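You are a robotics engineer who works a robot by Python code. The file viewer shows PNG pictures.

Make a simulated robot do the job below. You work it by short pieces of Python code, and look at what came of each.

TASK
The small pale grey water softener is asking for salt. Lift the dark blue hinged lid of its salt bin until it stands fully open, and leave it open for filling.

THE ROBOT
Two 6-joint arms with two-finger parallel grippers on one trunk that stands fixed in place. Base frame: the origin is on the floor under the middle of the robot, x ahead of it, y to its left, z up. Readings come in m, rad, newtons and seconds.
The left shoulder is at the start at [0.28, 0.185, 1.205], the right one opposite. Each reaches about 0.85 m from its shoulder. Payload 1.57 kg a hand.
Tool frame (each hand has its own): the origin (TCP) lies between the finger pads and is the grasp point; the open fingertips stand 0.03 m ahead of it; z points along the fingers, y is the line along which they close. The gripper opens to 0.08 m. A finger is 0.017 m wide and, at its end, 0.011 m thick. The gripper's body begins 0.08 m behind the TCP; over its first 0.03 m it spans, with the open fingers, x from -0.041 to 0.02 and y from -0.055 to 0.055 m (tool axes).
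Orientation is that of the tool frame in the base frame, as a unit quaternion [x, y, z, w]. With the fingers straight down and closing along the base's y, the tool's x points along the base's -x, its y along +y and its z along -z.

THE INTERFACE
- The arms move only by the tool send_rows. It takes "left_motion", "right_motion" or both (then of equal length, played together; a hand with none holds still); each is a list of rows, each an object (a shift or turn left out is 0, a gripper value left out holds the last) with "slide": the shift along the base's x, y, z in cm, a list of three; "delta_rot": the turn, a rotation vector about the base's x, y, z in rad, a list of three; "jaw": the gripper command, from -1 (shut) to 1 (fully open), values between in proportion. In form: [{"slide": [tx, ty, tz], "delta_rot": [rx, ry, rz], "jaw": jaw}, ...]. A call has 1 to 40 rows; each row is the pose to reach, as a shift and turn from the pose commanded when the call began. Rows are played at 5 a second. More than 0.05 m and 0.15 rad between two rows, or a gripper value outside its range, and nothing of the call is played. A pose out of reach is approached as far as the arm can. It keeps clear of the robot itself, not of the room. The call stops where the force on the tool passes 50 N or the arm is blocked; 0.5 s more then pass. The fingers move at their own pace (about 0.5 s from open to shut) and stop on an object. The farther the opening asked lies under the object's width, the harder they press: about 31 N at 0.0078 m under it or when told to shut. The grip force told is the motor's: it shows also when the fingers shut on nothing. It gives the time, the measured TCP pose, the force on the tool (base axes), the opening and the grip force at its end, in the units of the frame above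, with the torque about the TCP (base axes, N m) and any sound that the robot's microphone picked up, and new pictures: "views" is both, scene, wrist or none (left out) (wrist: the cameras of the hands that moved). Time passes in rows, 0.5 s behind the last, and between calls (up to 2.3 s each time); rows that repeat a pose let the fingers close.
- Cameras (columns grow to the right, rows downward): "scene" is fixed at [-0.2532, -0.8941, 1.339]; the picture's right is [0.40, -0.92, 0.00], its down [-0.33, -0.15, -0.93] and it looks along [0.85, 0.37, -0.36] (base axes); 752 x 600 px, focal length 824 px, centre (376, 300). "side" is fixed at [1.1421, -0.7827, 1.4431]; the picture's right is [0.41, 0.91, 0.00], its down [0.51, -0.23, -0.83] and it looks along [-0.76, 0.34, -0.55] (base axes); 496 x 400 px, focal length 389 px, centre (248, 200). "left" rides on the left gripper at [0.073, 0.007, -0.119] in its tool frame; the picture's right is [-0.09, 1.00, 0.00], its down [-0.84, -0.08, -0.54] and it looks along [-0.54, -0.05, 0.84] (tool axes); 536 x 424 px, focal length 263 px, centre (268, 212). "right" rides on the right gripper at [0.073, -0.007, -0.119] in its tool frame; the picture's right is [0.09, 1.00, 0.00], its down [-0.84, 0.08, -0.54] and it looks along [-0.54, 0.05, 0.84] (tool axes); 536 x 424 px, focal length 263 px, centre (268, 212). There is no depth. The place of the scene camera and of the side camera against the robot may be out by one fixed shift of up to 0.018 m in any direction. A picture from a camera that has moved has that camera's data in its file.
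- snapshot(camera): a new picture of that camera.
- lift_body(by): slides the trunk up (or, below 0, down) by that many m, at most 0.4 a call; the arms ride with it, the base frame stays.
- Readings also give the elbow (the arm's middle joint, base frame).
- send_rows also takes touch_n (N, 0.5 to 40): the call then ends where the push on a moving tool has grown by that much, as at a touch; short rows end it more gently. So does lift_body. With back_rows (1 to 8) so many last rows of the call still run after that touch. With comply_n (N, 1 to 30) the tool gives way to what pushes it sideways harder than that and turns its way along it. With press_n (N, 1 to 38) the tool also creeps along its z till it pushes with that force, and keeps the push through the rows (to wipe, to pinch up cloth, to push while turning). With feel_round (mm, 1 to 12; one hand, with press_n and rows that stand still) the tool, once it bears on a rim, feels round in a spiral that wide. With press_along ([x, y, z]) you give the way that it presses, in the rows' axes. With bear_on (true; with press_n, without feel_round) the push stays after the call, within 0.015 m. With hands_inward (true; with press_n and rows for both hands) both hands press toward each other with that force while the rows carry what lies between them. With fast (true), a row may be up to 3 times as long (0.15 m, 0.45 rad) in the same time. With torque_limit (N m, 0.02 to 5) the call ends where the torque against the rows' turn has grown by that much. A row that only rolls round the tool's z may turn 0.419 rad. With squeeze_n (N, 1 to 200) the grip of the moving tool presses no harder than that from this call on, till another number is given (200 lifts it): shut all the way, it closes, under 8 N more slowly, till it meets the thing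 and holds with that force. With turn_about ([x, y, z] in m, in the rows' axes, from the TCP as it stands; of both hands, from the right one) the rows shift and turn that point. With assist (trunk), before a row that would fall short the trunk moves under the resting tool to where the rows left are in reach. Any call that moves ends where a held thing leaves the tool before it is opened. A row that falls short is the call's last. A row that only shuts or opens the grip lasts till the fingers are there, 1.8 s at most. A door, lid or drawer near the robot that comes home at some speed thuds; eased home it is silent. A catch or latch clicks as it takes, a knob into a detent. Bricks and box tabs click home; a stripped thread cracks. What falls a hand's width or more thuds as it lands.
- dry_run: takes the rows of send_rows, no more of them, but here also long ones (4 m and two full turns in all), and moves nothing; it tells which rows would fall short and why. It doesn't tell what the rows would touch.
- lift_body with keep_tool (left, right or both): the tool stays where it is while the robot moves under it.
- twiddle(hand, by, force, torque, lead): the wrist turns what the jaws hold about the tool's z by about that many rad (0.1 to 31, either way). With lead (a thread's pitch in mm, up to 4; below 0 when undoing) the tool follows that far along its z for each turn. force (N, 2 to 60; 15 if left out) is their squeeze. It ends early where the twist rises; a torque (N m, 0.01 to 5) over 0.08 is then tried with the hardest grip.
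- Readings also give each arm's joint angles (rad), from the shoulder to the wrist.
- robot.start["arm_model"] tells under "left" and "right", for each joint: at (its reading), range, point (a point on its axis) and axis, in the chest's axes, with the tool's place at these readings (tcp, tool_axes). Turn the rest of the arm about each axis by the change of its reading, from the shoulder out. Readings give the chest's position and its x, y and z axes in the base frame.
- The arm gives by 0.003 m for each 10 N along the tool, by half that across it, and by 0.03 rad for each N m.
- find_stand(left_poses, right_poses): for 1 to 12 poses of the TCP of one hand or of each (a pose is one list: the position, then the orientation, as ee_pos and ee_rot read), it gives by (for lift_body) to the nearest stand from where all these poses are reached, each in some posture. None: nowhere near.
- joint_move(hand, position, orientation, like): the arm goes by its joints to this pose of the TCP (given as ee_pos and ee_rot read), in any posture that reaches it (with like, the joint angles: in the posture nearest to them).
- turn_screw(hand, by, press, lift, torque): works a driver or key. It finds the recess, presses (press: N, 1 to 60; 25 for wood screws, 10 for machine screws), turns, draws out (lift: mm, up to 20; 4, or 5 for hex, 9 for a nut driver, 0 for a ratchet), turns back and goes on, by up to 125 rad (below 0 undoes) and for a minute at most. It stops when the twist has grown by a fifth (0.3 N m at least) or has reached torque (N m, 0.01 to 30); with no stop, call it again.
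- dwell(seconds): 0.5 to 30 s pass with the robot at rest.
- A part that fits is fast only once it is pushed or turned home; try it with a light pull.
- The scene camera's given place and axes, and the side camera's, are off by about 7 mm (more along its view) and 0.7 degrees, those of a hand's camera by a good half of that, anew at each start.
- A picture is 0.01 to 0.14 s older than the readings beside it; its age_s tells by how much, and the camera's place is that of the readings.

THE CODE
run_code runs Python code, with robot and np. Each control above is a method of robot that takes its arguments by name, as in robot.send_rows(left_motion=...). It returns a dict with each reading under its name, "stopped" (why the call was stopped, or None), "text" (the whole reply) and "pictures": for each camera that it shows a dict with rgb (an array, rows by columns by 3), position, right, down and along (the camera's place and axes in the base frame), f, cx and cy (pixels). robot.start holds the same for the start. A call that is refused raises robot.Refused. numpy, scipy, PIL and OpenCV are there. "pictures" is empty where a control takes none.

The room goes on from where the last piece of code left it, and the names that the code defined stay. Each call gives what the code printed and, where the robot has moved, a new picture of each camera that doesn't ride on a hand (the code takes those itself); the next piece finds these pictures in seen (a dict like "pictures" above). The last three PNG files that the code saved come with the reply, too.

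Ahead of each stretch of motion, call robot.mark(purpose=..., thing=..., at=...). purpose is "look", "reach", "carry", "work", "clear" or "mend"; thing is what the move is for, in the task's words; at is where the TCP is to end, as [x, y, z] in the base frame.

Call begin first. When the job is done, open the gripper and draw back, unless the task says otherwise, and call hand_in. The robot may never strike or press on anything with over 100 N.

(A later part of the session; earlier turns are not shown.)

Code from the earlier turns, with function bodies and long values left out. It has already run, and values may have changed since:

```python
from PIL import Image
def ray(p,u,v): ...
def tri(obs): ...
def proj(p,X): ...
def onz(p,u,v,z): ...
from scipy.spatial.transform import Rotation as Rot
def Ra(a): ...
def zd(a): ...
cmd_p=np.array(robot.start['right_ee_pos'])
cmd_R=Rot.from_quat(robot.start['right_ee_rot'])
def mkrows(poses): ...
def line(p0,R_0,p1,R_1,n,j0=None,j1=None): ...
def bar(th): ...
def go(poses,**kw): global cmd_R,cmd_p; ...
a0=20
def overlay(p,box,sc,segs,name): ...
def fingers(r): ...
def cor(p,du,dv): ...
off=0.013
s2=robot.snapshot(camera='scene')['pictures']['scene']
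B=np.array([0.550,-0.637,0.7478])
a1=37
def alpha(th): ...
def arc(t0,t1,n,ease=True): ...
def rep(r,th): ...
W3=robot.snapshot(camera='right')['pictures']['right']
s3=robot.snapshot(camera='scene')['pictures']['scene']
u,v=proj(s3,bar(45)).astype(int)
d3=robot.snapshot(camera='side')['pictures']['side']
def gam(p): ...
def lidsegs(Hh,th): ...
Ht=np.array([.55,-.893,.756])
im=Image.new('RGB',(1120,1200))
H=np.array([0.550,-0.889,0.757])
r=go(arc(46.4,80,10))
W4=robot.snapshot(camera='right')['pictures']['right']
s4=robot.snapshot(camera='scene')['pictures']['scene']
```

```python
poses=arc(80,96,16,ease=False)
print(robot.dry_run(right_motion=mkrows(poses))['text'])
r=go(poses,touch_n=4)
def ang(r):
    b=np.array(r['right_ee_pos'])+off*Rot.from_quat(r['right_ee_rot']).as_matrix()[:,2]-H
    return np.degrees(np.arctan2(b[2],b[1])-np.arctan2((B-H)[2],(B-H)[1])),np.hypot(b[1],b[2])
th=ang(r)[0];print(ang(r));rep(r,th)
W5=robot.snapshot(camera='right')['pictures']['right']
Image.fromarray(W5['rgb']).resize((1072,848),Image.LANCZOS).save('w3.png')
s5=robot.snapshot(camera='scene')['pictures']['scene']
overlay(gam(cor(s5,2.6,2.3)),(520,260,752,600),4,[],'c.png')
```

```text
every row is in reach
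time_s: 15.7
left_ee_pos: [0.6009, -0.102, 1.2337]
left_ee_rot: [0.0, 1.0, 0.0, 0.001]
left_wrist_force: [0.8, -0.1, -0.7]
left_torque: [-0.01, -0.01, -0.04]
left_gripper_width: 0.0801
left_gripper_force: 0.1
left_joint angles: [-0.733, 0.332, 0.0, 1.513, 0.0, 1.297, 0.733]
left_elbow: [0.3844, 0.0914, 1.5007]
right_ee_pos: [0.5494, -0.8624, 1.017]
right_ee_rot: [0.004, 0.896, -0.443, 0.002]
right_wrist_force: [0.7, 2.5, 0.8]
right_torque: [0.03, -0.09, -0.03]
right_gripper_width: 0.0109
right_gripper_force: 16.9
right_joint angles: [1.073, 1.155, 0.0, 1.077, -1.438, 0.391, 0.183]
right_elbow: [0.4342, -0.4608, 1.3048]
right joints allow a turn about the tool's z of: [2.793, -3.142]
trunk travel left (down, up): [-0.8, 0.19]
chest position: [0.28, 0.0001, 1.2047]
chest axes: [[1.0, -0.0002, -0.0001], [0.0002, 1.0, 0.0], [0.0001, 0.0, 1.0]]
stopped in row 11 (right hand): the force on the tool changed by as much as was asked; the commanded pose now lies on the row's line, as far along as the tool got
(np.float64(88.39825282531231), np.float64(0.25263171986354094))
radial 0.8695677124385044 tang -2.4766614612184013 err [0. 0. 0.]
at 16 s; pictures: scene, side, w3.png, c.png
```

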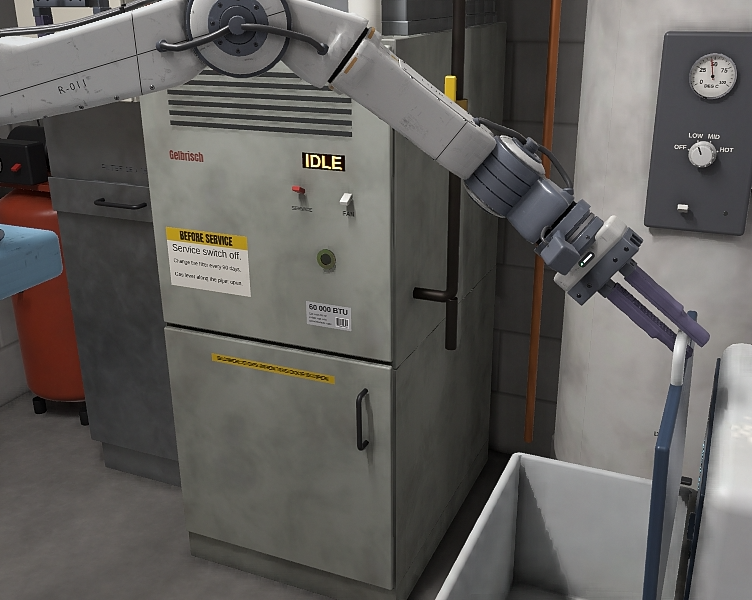

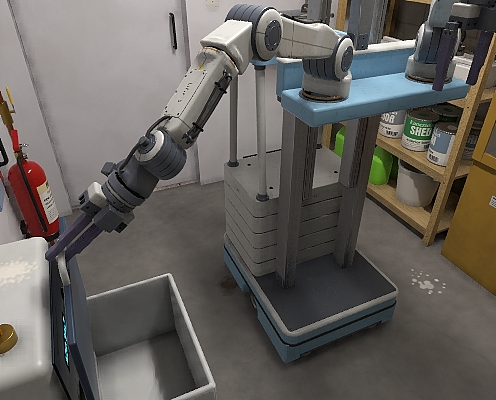

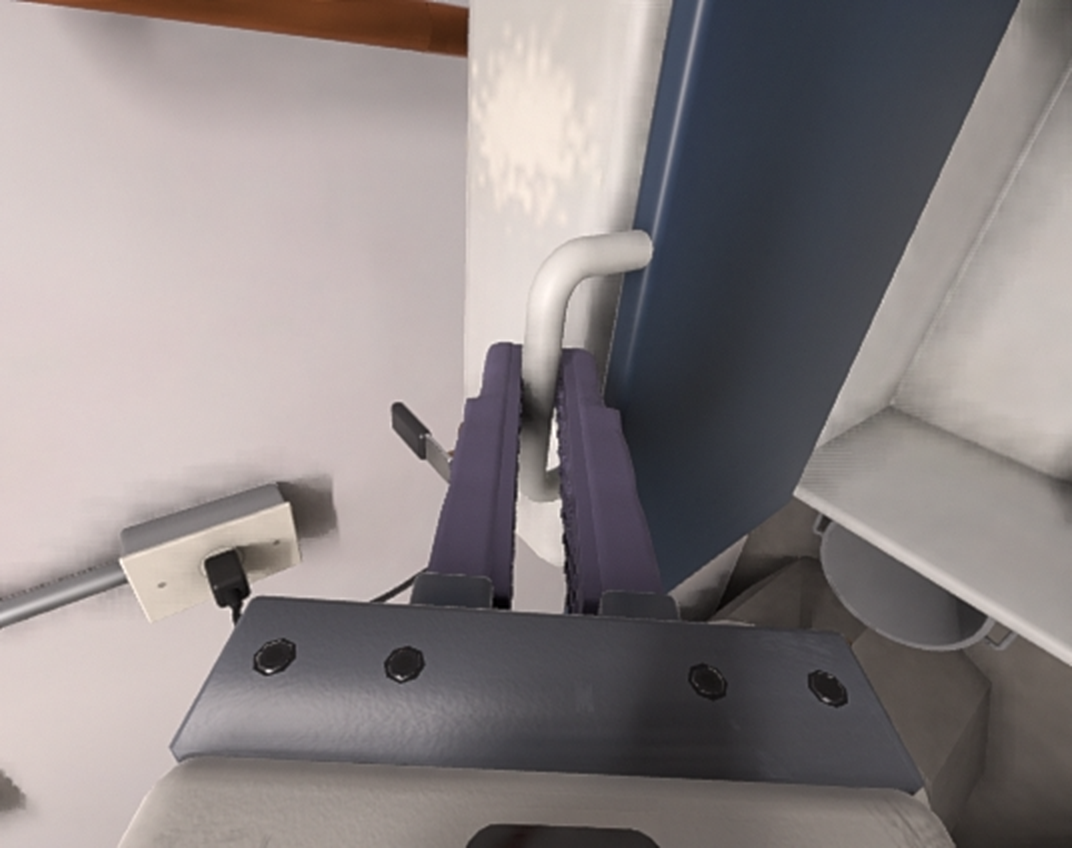

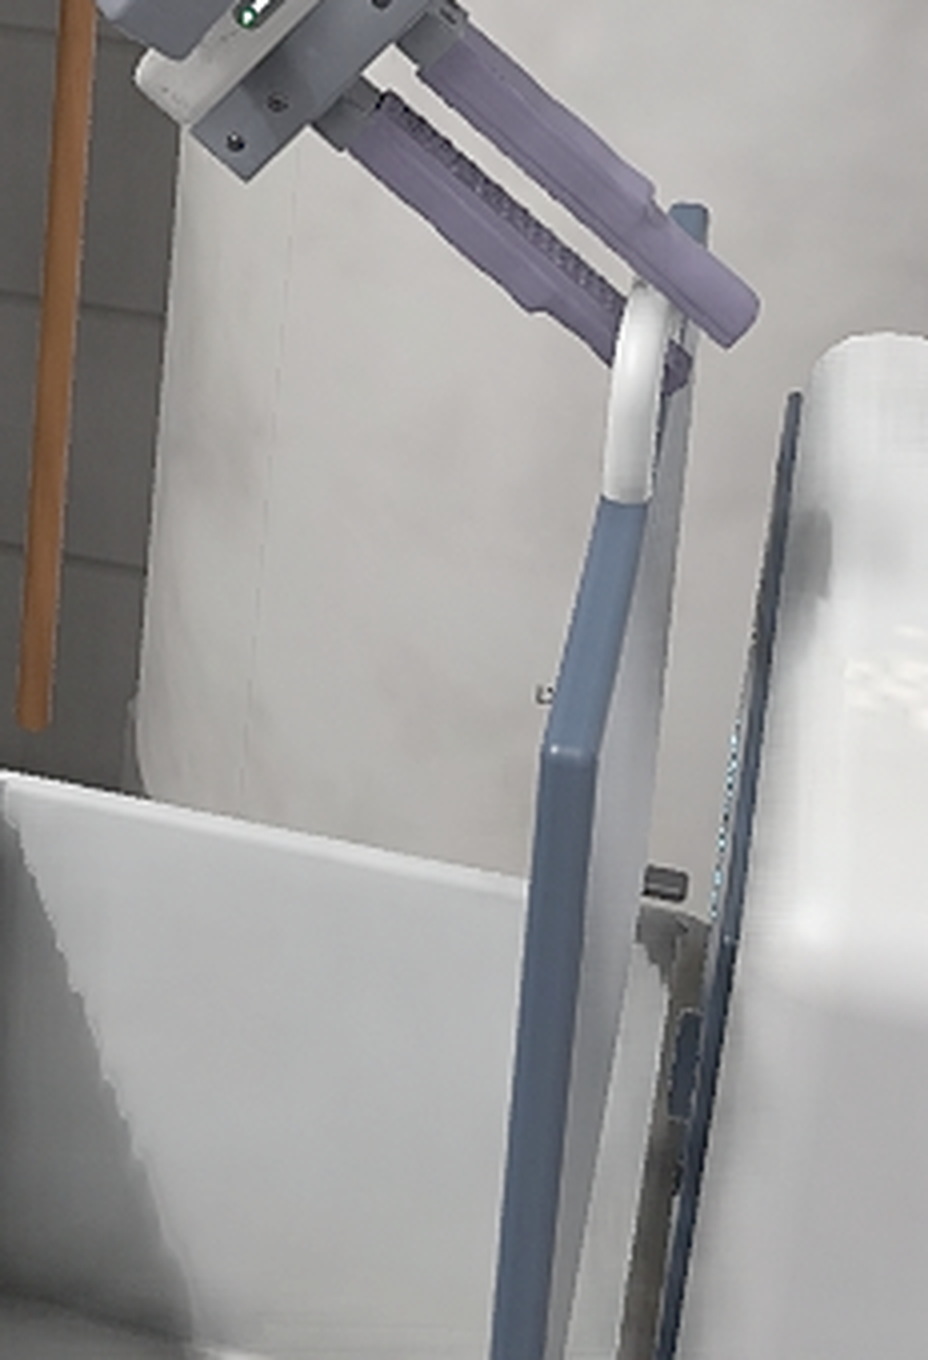

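```python
p_before=np.array(r['right_ee_pos'])
poses=[(cmd_p+np.array([0,-0.001*i,0]),cmd_R,None) for i in (1,2,3,4)]
r=go(poses)
print(ang(r));rep(r,89)
s6=robot.snapshot(camera='scene')['pictures']['scene']
overlay(gam(s5),(630,290,730,480),6,[],'a.png');overlay(gam(s6),(630,290,730,480),6,[],'b.png')
im=Image.new('RGB',(1200,1140));im.paste(Image.open('a.png'),(0,0));im.paste(Image.open('b.png'),(600,0));im.save('ab.png')
for s in(s5,s6): print(s['rgb'][458:464,648:660].mean(axis=(0,2)).round())
```

```text
time_s: 16.8
left_ee_pos: [0.6008, -0.1013, 1.2338]
left_ee_rot: [0.0, 1.0, 0.0, 0.001]
left_wrist_force: [0.2, 0.6, -0.2]
left_torque: [0.02, -0.01, 0.0]
left_gripper_width: 0.0801
left_gripper_force: 0.1
left_joint angles: [-0.733, 0.33, 0.0, 1.513, 0.0, 1.297, 0.733]
left_elbow: [0.3844, 0.0914, 1.5007]
right_ee_pos: [0.5494, -0.8624, 1.017]
right_ee_rot: [0.002, 0.896, -0.444, 0.001]
right_wrist_force: [-1.9, 10.6, -0.2]
right_torque: [0.02, -0.21, -0.17]
right_gripper_width: 0.0109
right_gripper_force: 16.5
right_joint angles: [1.075, 1.157, 0.0, 1.072, -1.431, 0.391, 0.173]
right_elbow: [0.4307, -0.4598, 1.3007]
right joints allow a turn about the tool's z of: [2.793, -3.142]
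trunk travel left (down, up): [-0.8, 0.19]
chest position: [0.2799, 0.0006, 1.2047]
chest axes: [[1.0, 0.0002, 0.0], [-0.0002, 1.0, -0.0003], [0.0, 0.0003, 1.0]]
(np.float64(88.40172191344995), np.float64(0.2526493029210612))
radial -0.01497403079607213 tang -10.601876049945204 err [0.    0.004 0.   ]
[129. 127. 124. 124. 127. 136.  64.  52.  53.  51.  48.  49.]
[130. 127. 124. 124. 127. 136.  64.  52.  53.  51.  48.  49.]
at 17 s; pictures: scene, side, a.png, b.png, ab.png
```

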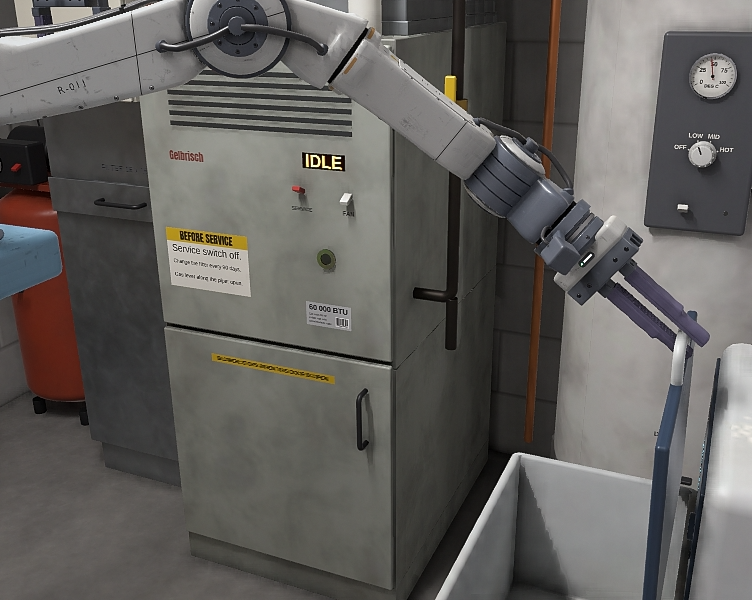

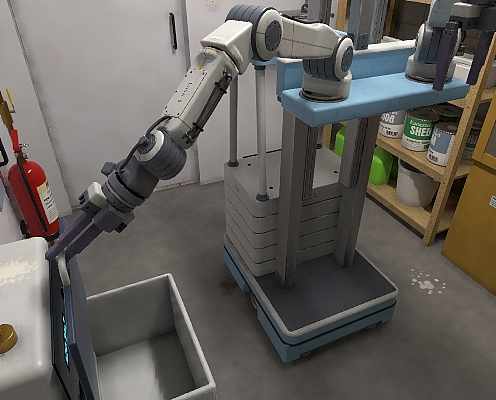

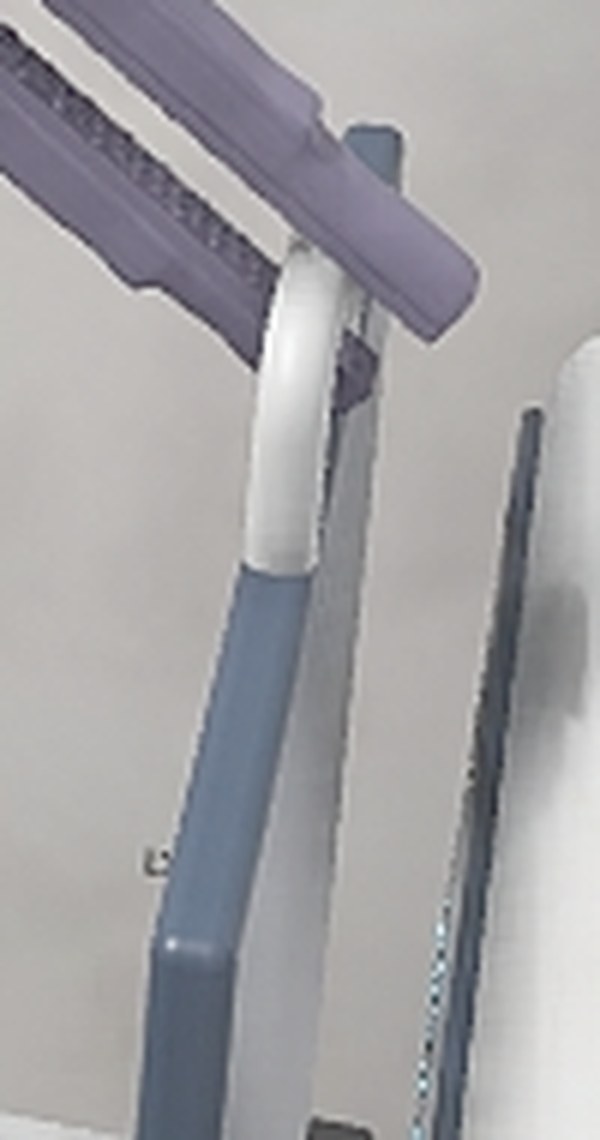

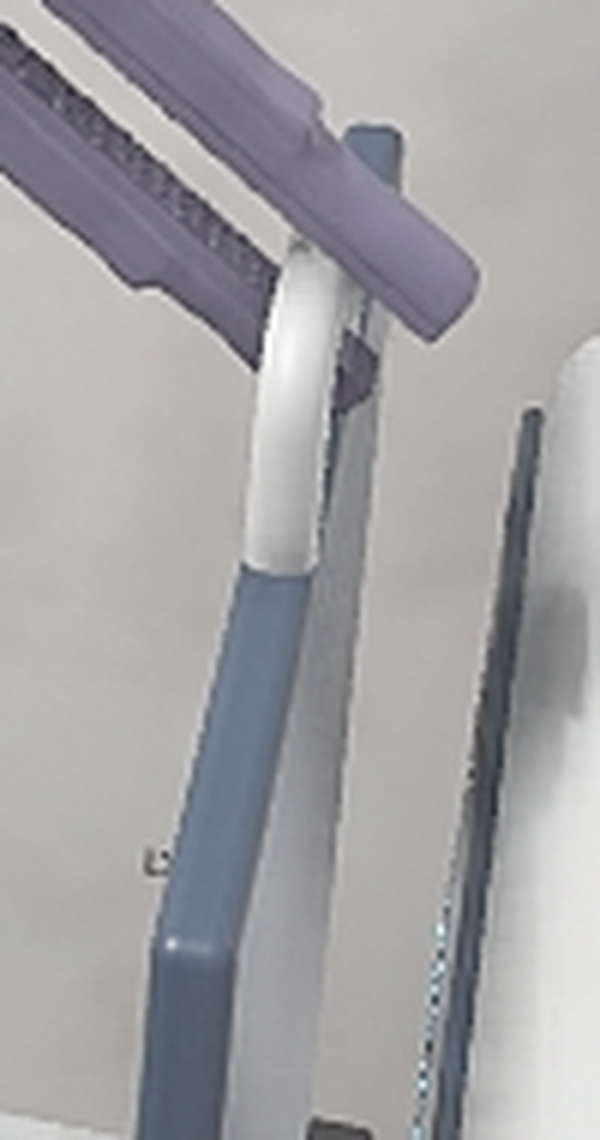

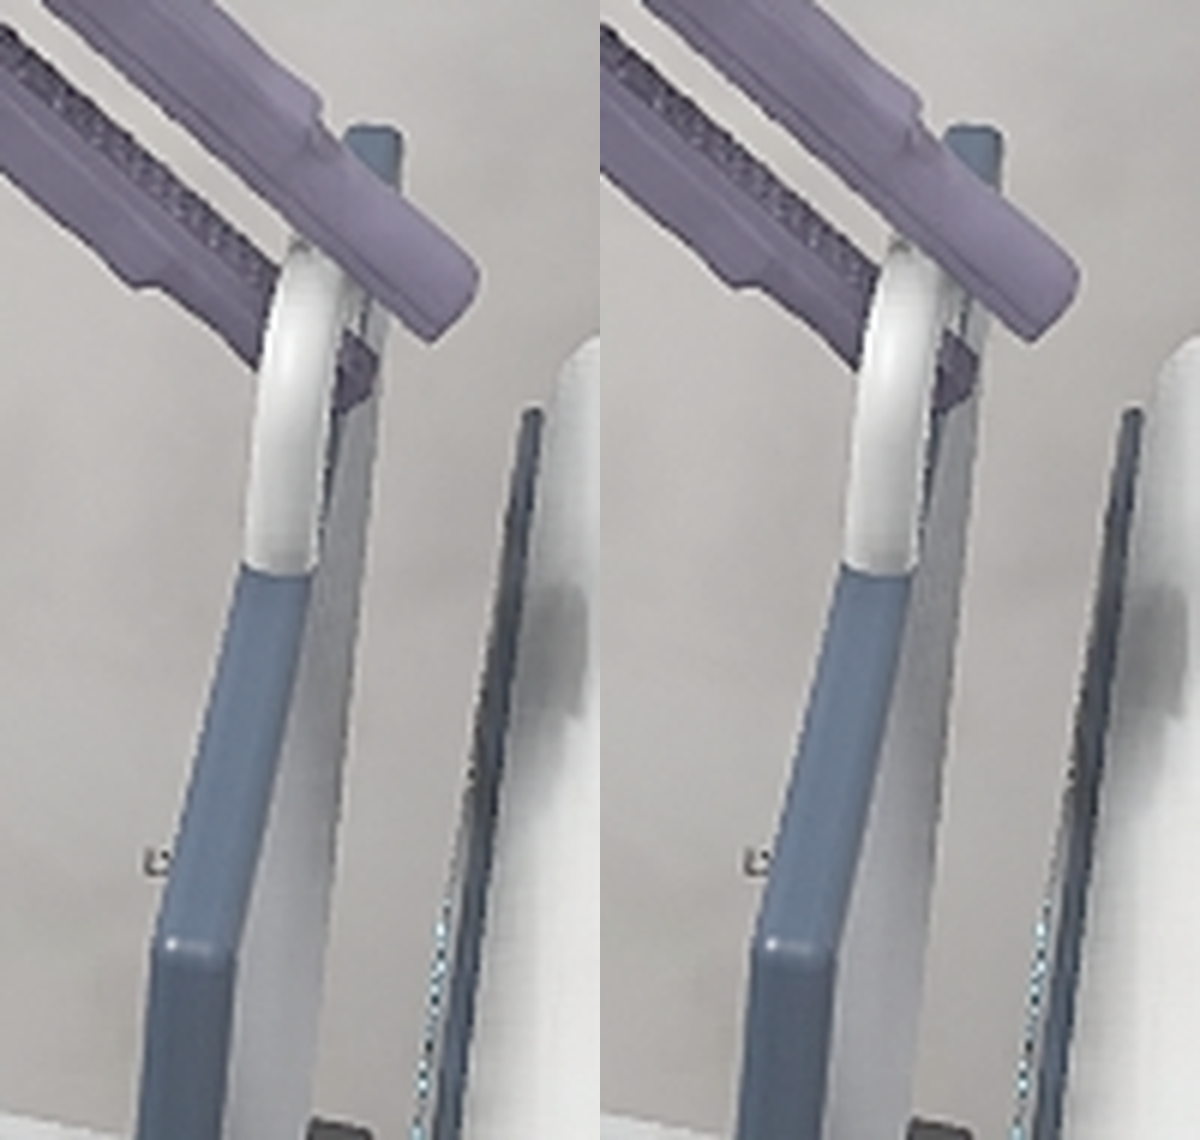

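```python
p_rel=np.array(r['right_ee_pos'])+[0,-0.0005,0]
zt=cmd_R.as_matrix()[:,2]
p_out=p_rel-0.06*zt+np.array([0,0.11,0.04])
robot.mark(purpose='clear',thing='dark blue hinged lid of the salt bin',at=[float(x) for x in p_out])
r=go([(p_rel,cmd_R,None),(p_rel,cmd_R,-0.42)])
s7=robot.snapshot(camera='scene')['pictures']['scene']
print(s7['rgb'][458:464,648:660].mean(axis=(0,2)).round())
W7=robot.snapshot(camera='right')['pictures']['right']
overlay(W7,(180,80,380,280),5,[],'c.png')
```

```text
time_s: 17.7
left_ee_pos: [0.6009, -0.1021, 1.2336]
left_ee_rot: [0.0, 1.0, 0.0, 0.001]
left_wrist_force: [0.0, 0.3, -0.1]
left_torque: [0.0, 0.0, 0.02]
left_gripper_width: 0.0801
left_gripper_force: 0.0
left_joint angles: [-0.733, 0.332, 0.0, 1.513, 0.0, 1.297, 0.733]
left_elbow: [0.3844, 0.0914, 1.5007]
right_ee_pos: [0.5498, -0.8624, 1.0167]
right_ee_rot: [0.002, 0.894, -0.447, -0.001]
right_wrist_force: [0.2, -0.3, -0.4]
right_torque: [0.02, 0.02, -0.01]
right_gripper_width: 0.0231
right_gripper_force: 0.0
right_joint angles: [1.072, 1.157, 0.0, 1.08, -1.478, 0.398, 0.216]
right_elbow: [0.4331, -0.4613, 1.3032]
right joints allow a turn about the tool's z of: [2.793, -3.142]
trunk travel left (down, up): [-0.8, 0.19]
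chest position: [0.28, 0.0, 1.2047]
chest axes: [[1.0, -0.0003, -0.0001], [0.0003, 1.0, 0.0001], [0.0001, -0.0001, 1.0]]
[129. 127. 124. 124. 127. 136.  64.  52.  53.  51.  48.  48.]
at 18 s; pictures: scene, side, c.png
```

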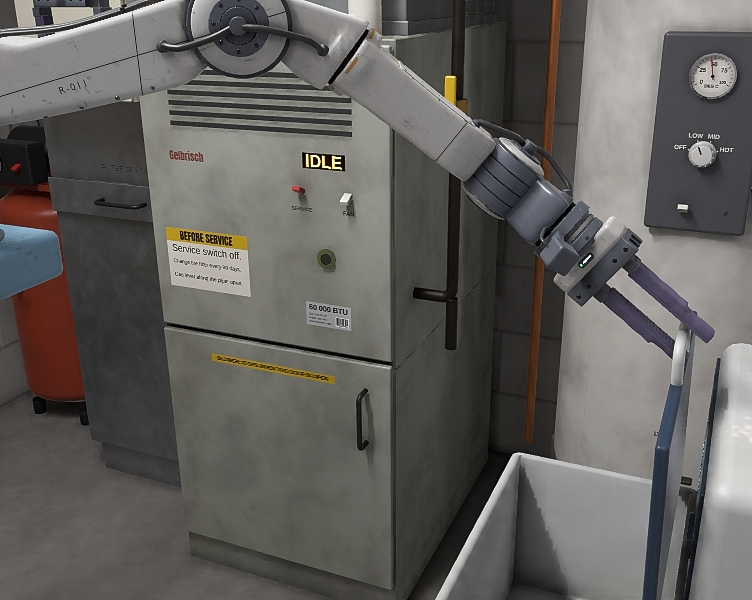

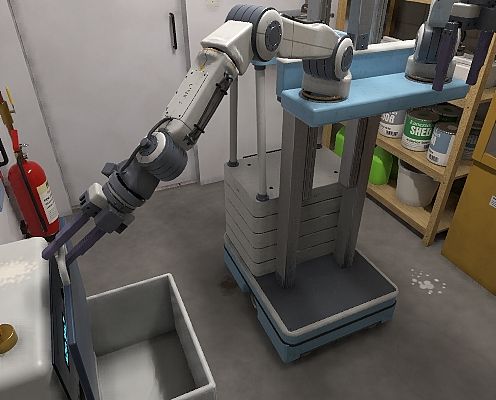

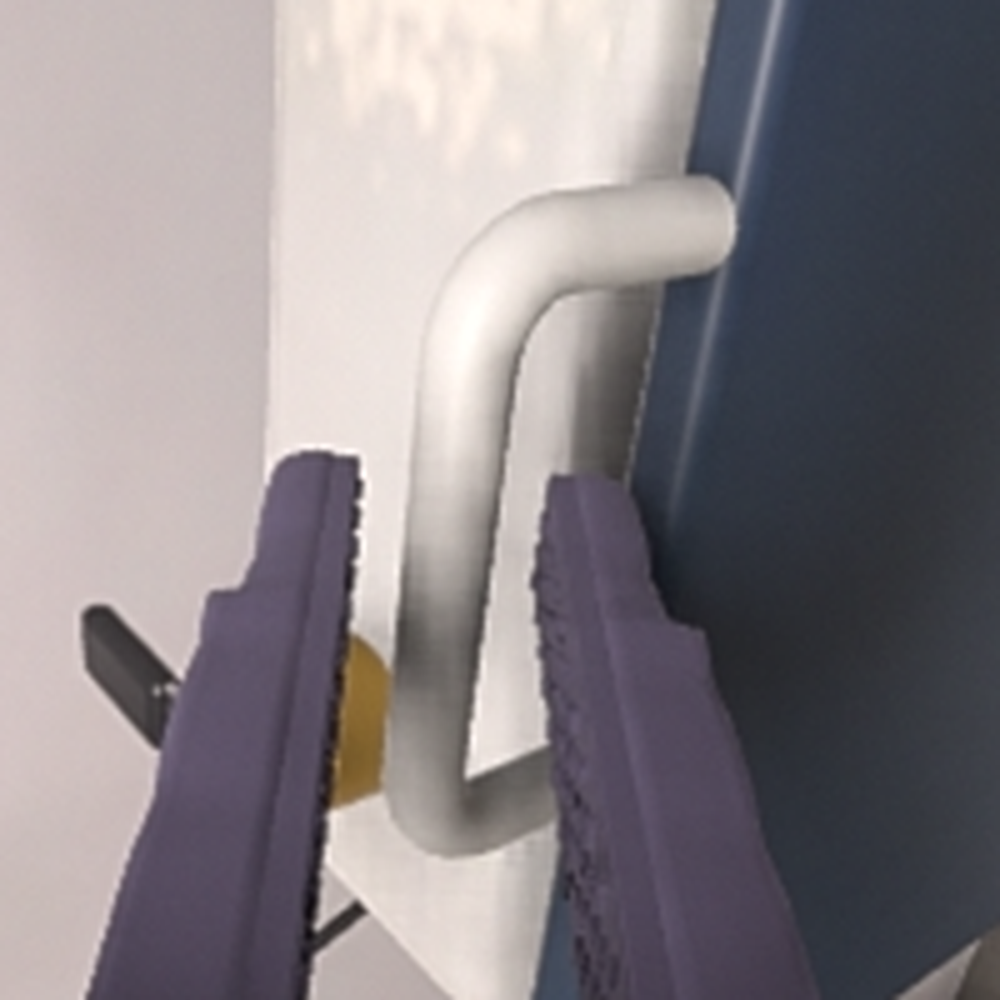

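```python
P0=cmd_p.copy();P1=P0-0.07*zt;P2=P0-0.14*zt;P3=P0+np.array([0,0.24,0.085])
poses=[];n=13
for i in range(1,n+1):
    t=i/n;s=3*t*t-2*t**3
    p=(1-s)**3*P0+3*(1-s)**2*s*P1+3*(1-s)*s*s*P2+s**3*P3
    dist=np.linalg.norm(p-P0)
    poses.append((p,cmd_R,-0.42+1.42*np.clip((dist-0.09)/0.12,0,1)))
dr=robot.dry_run(right_motion=mkrows(poses))['text'];print(dr)
if 'every row' in dr:
    robot.mark(purpose='clear',thing='dark blue hinged lid of the salt bin',at=[float(x) for x in P3])
    r=go(poses)
    s8=robot.snapshot(camera='scene')['pictures']['scene']
    print(s8['rgb'][458:464,648:660].mean(axis=(0,2)).round())
    W8=robot.snapshot(camera='right')['pictures']['right']
    Image.fromarray(W8['rgb']).resize((1072,848),Image.LANCZOS).save('w3.png')
```

```text
every row is in reach
time_s: 20.7
left_ee_pos: [0.6009, -0.1019, 1.2337]
left_ee_rot: [0.0, 1.0, 0.0, 0.001]
left_wrist_force: [0.0, 0.0, 0.3]
left_torque: [-0.03, -0.04, 0.02]
left_gripper_width: 0.0801
left_gripper_force: 0.0
left_joint angles: [-0.733, 0.33, 0.0, 1.513, 0.0, 1.297, 0.733]
left_elbow: [0.3844, 0.0914, 1.5007]
right_ee_pos: [0.548, -0.6235, 1.1023]
right_ee_rot: [0.0, 0.894, -0.448, 0.001]
right_wrist_force: [0.3, -0.1, 0.9]
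right_torque: [-0.02, -0.02, 0.02]
right_gripper_width: 0.0792
right_gripper_force: 0.1
right_joint angles: [0.763, 0.525, 0.0, 2.089, -1.869, 0.649, 0.927]
right_elbow: [0.421, -0.3206, 1.4727]
right joints allow a turn about the tool's z of: [2.094, -3.84]
trunk travel left (down, up): [-0.8, 0.19]
chest position: [0.28, 0.0001, 1.2047]
chest axes: [[1.0, 0.0, -0.0001], [0.0, 1.0, 0.0001], [0.0001, -0.0001, 1.0]]
[123. 120. 118. 118. 121. 129.  63.  52.  53.  51.  47.  49.]
at 21 s; pictures: scene, side, w3.png
```

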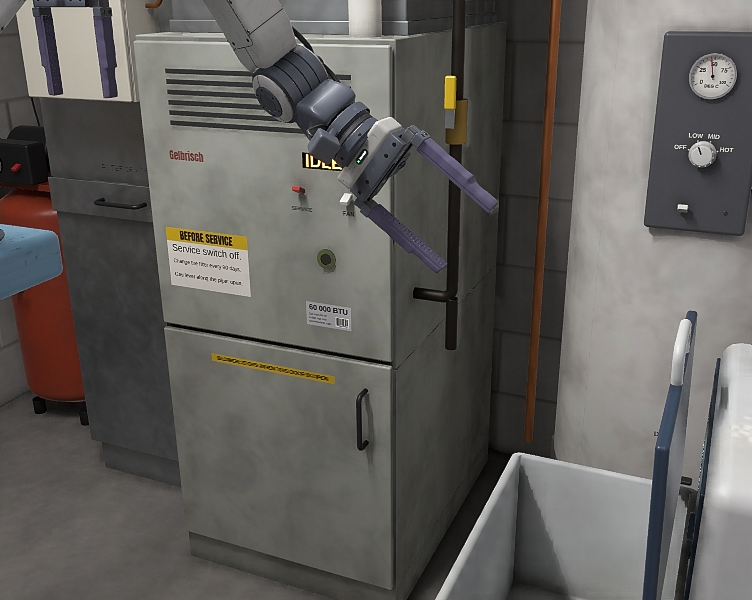

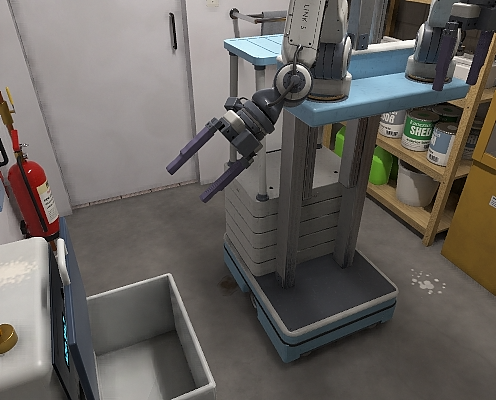

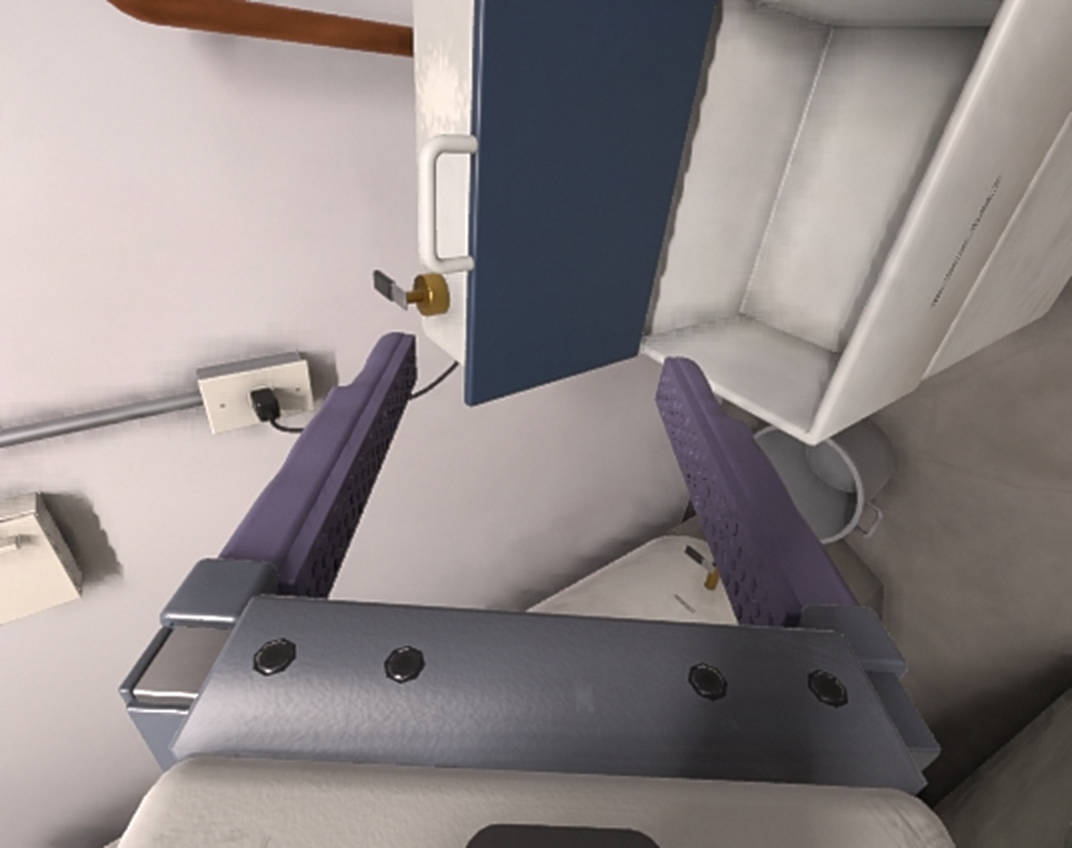

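Request:
hand_in()

```text
Handed in.
```

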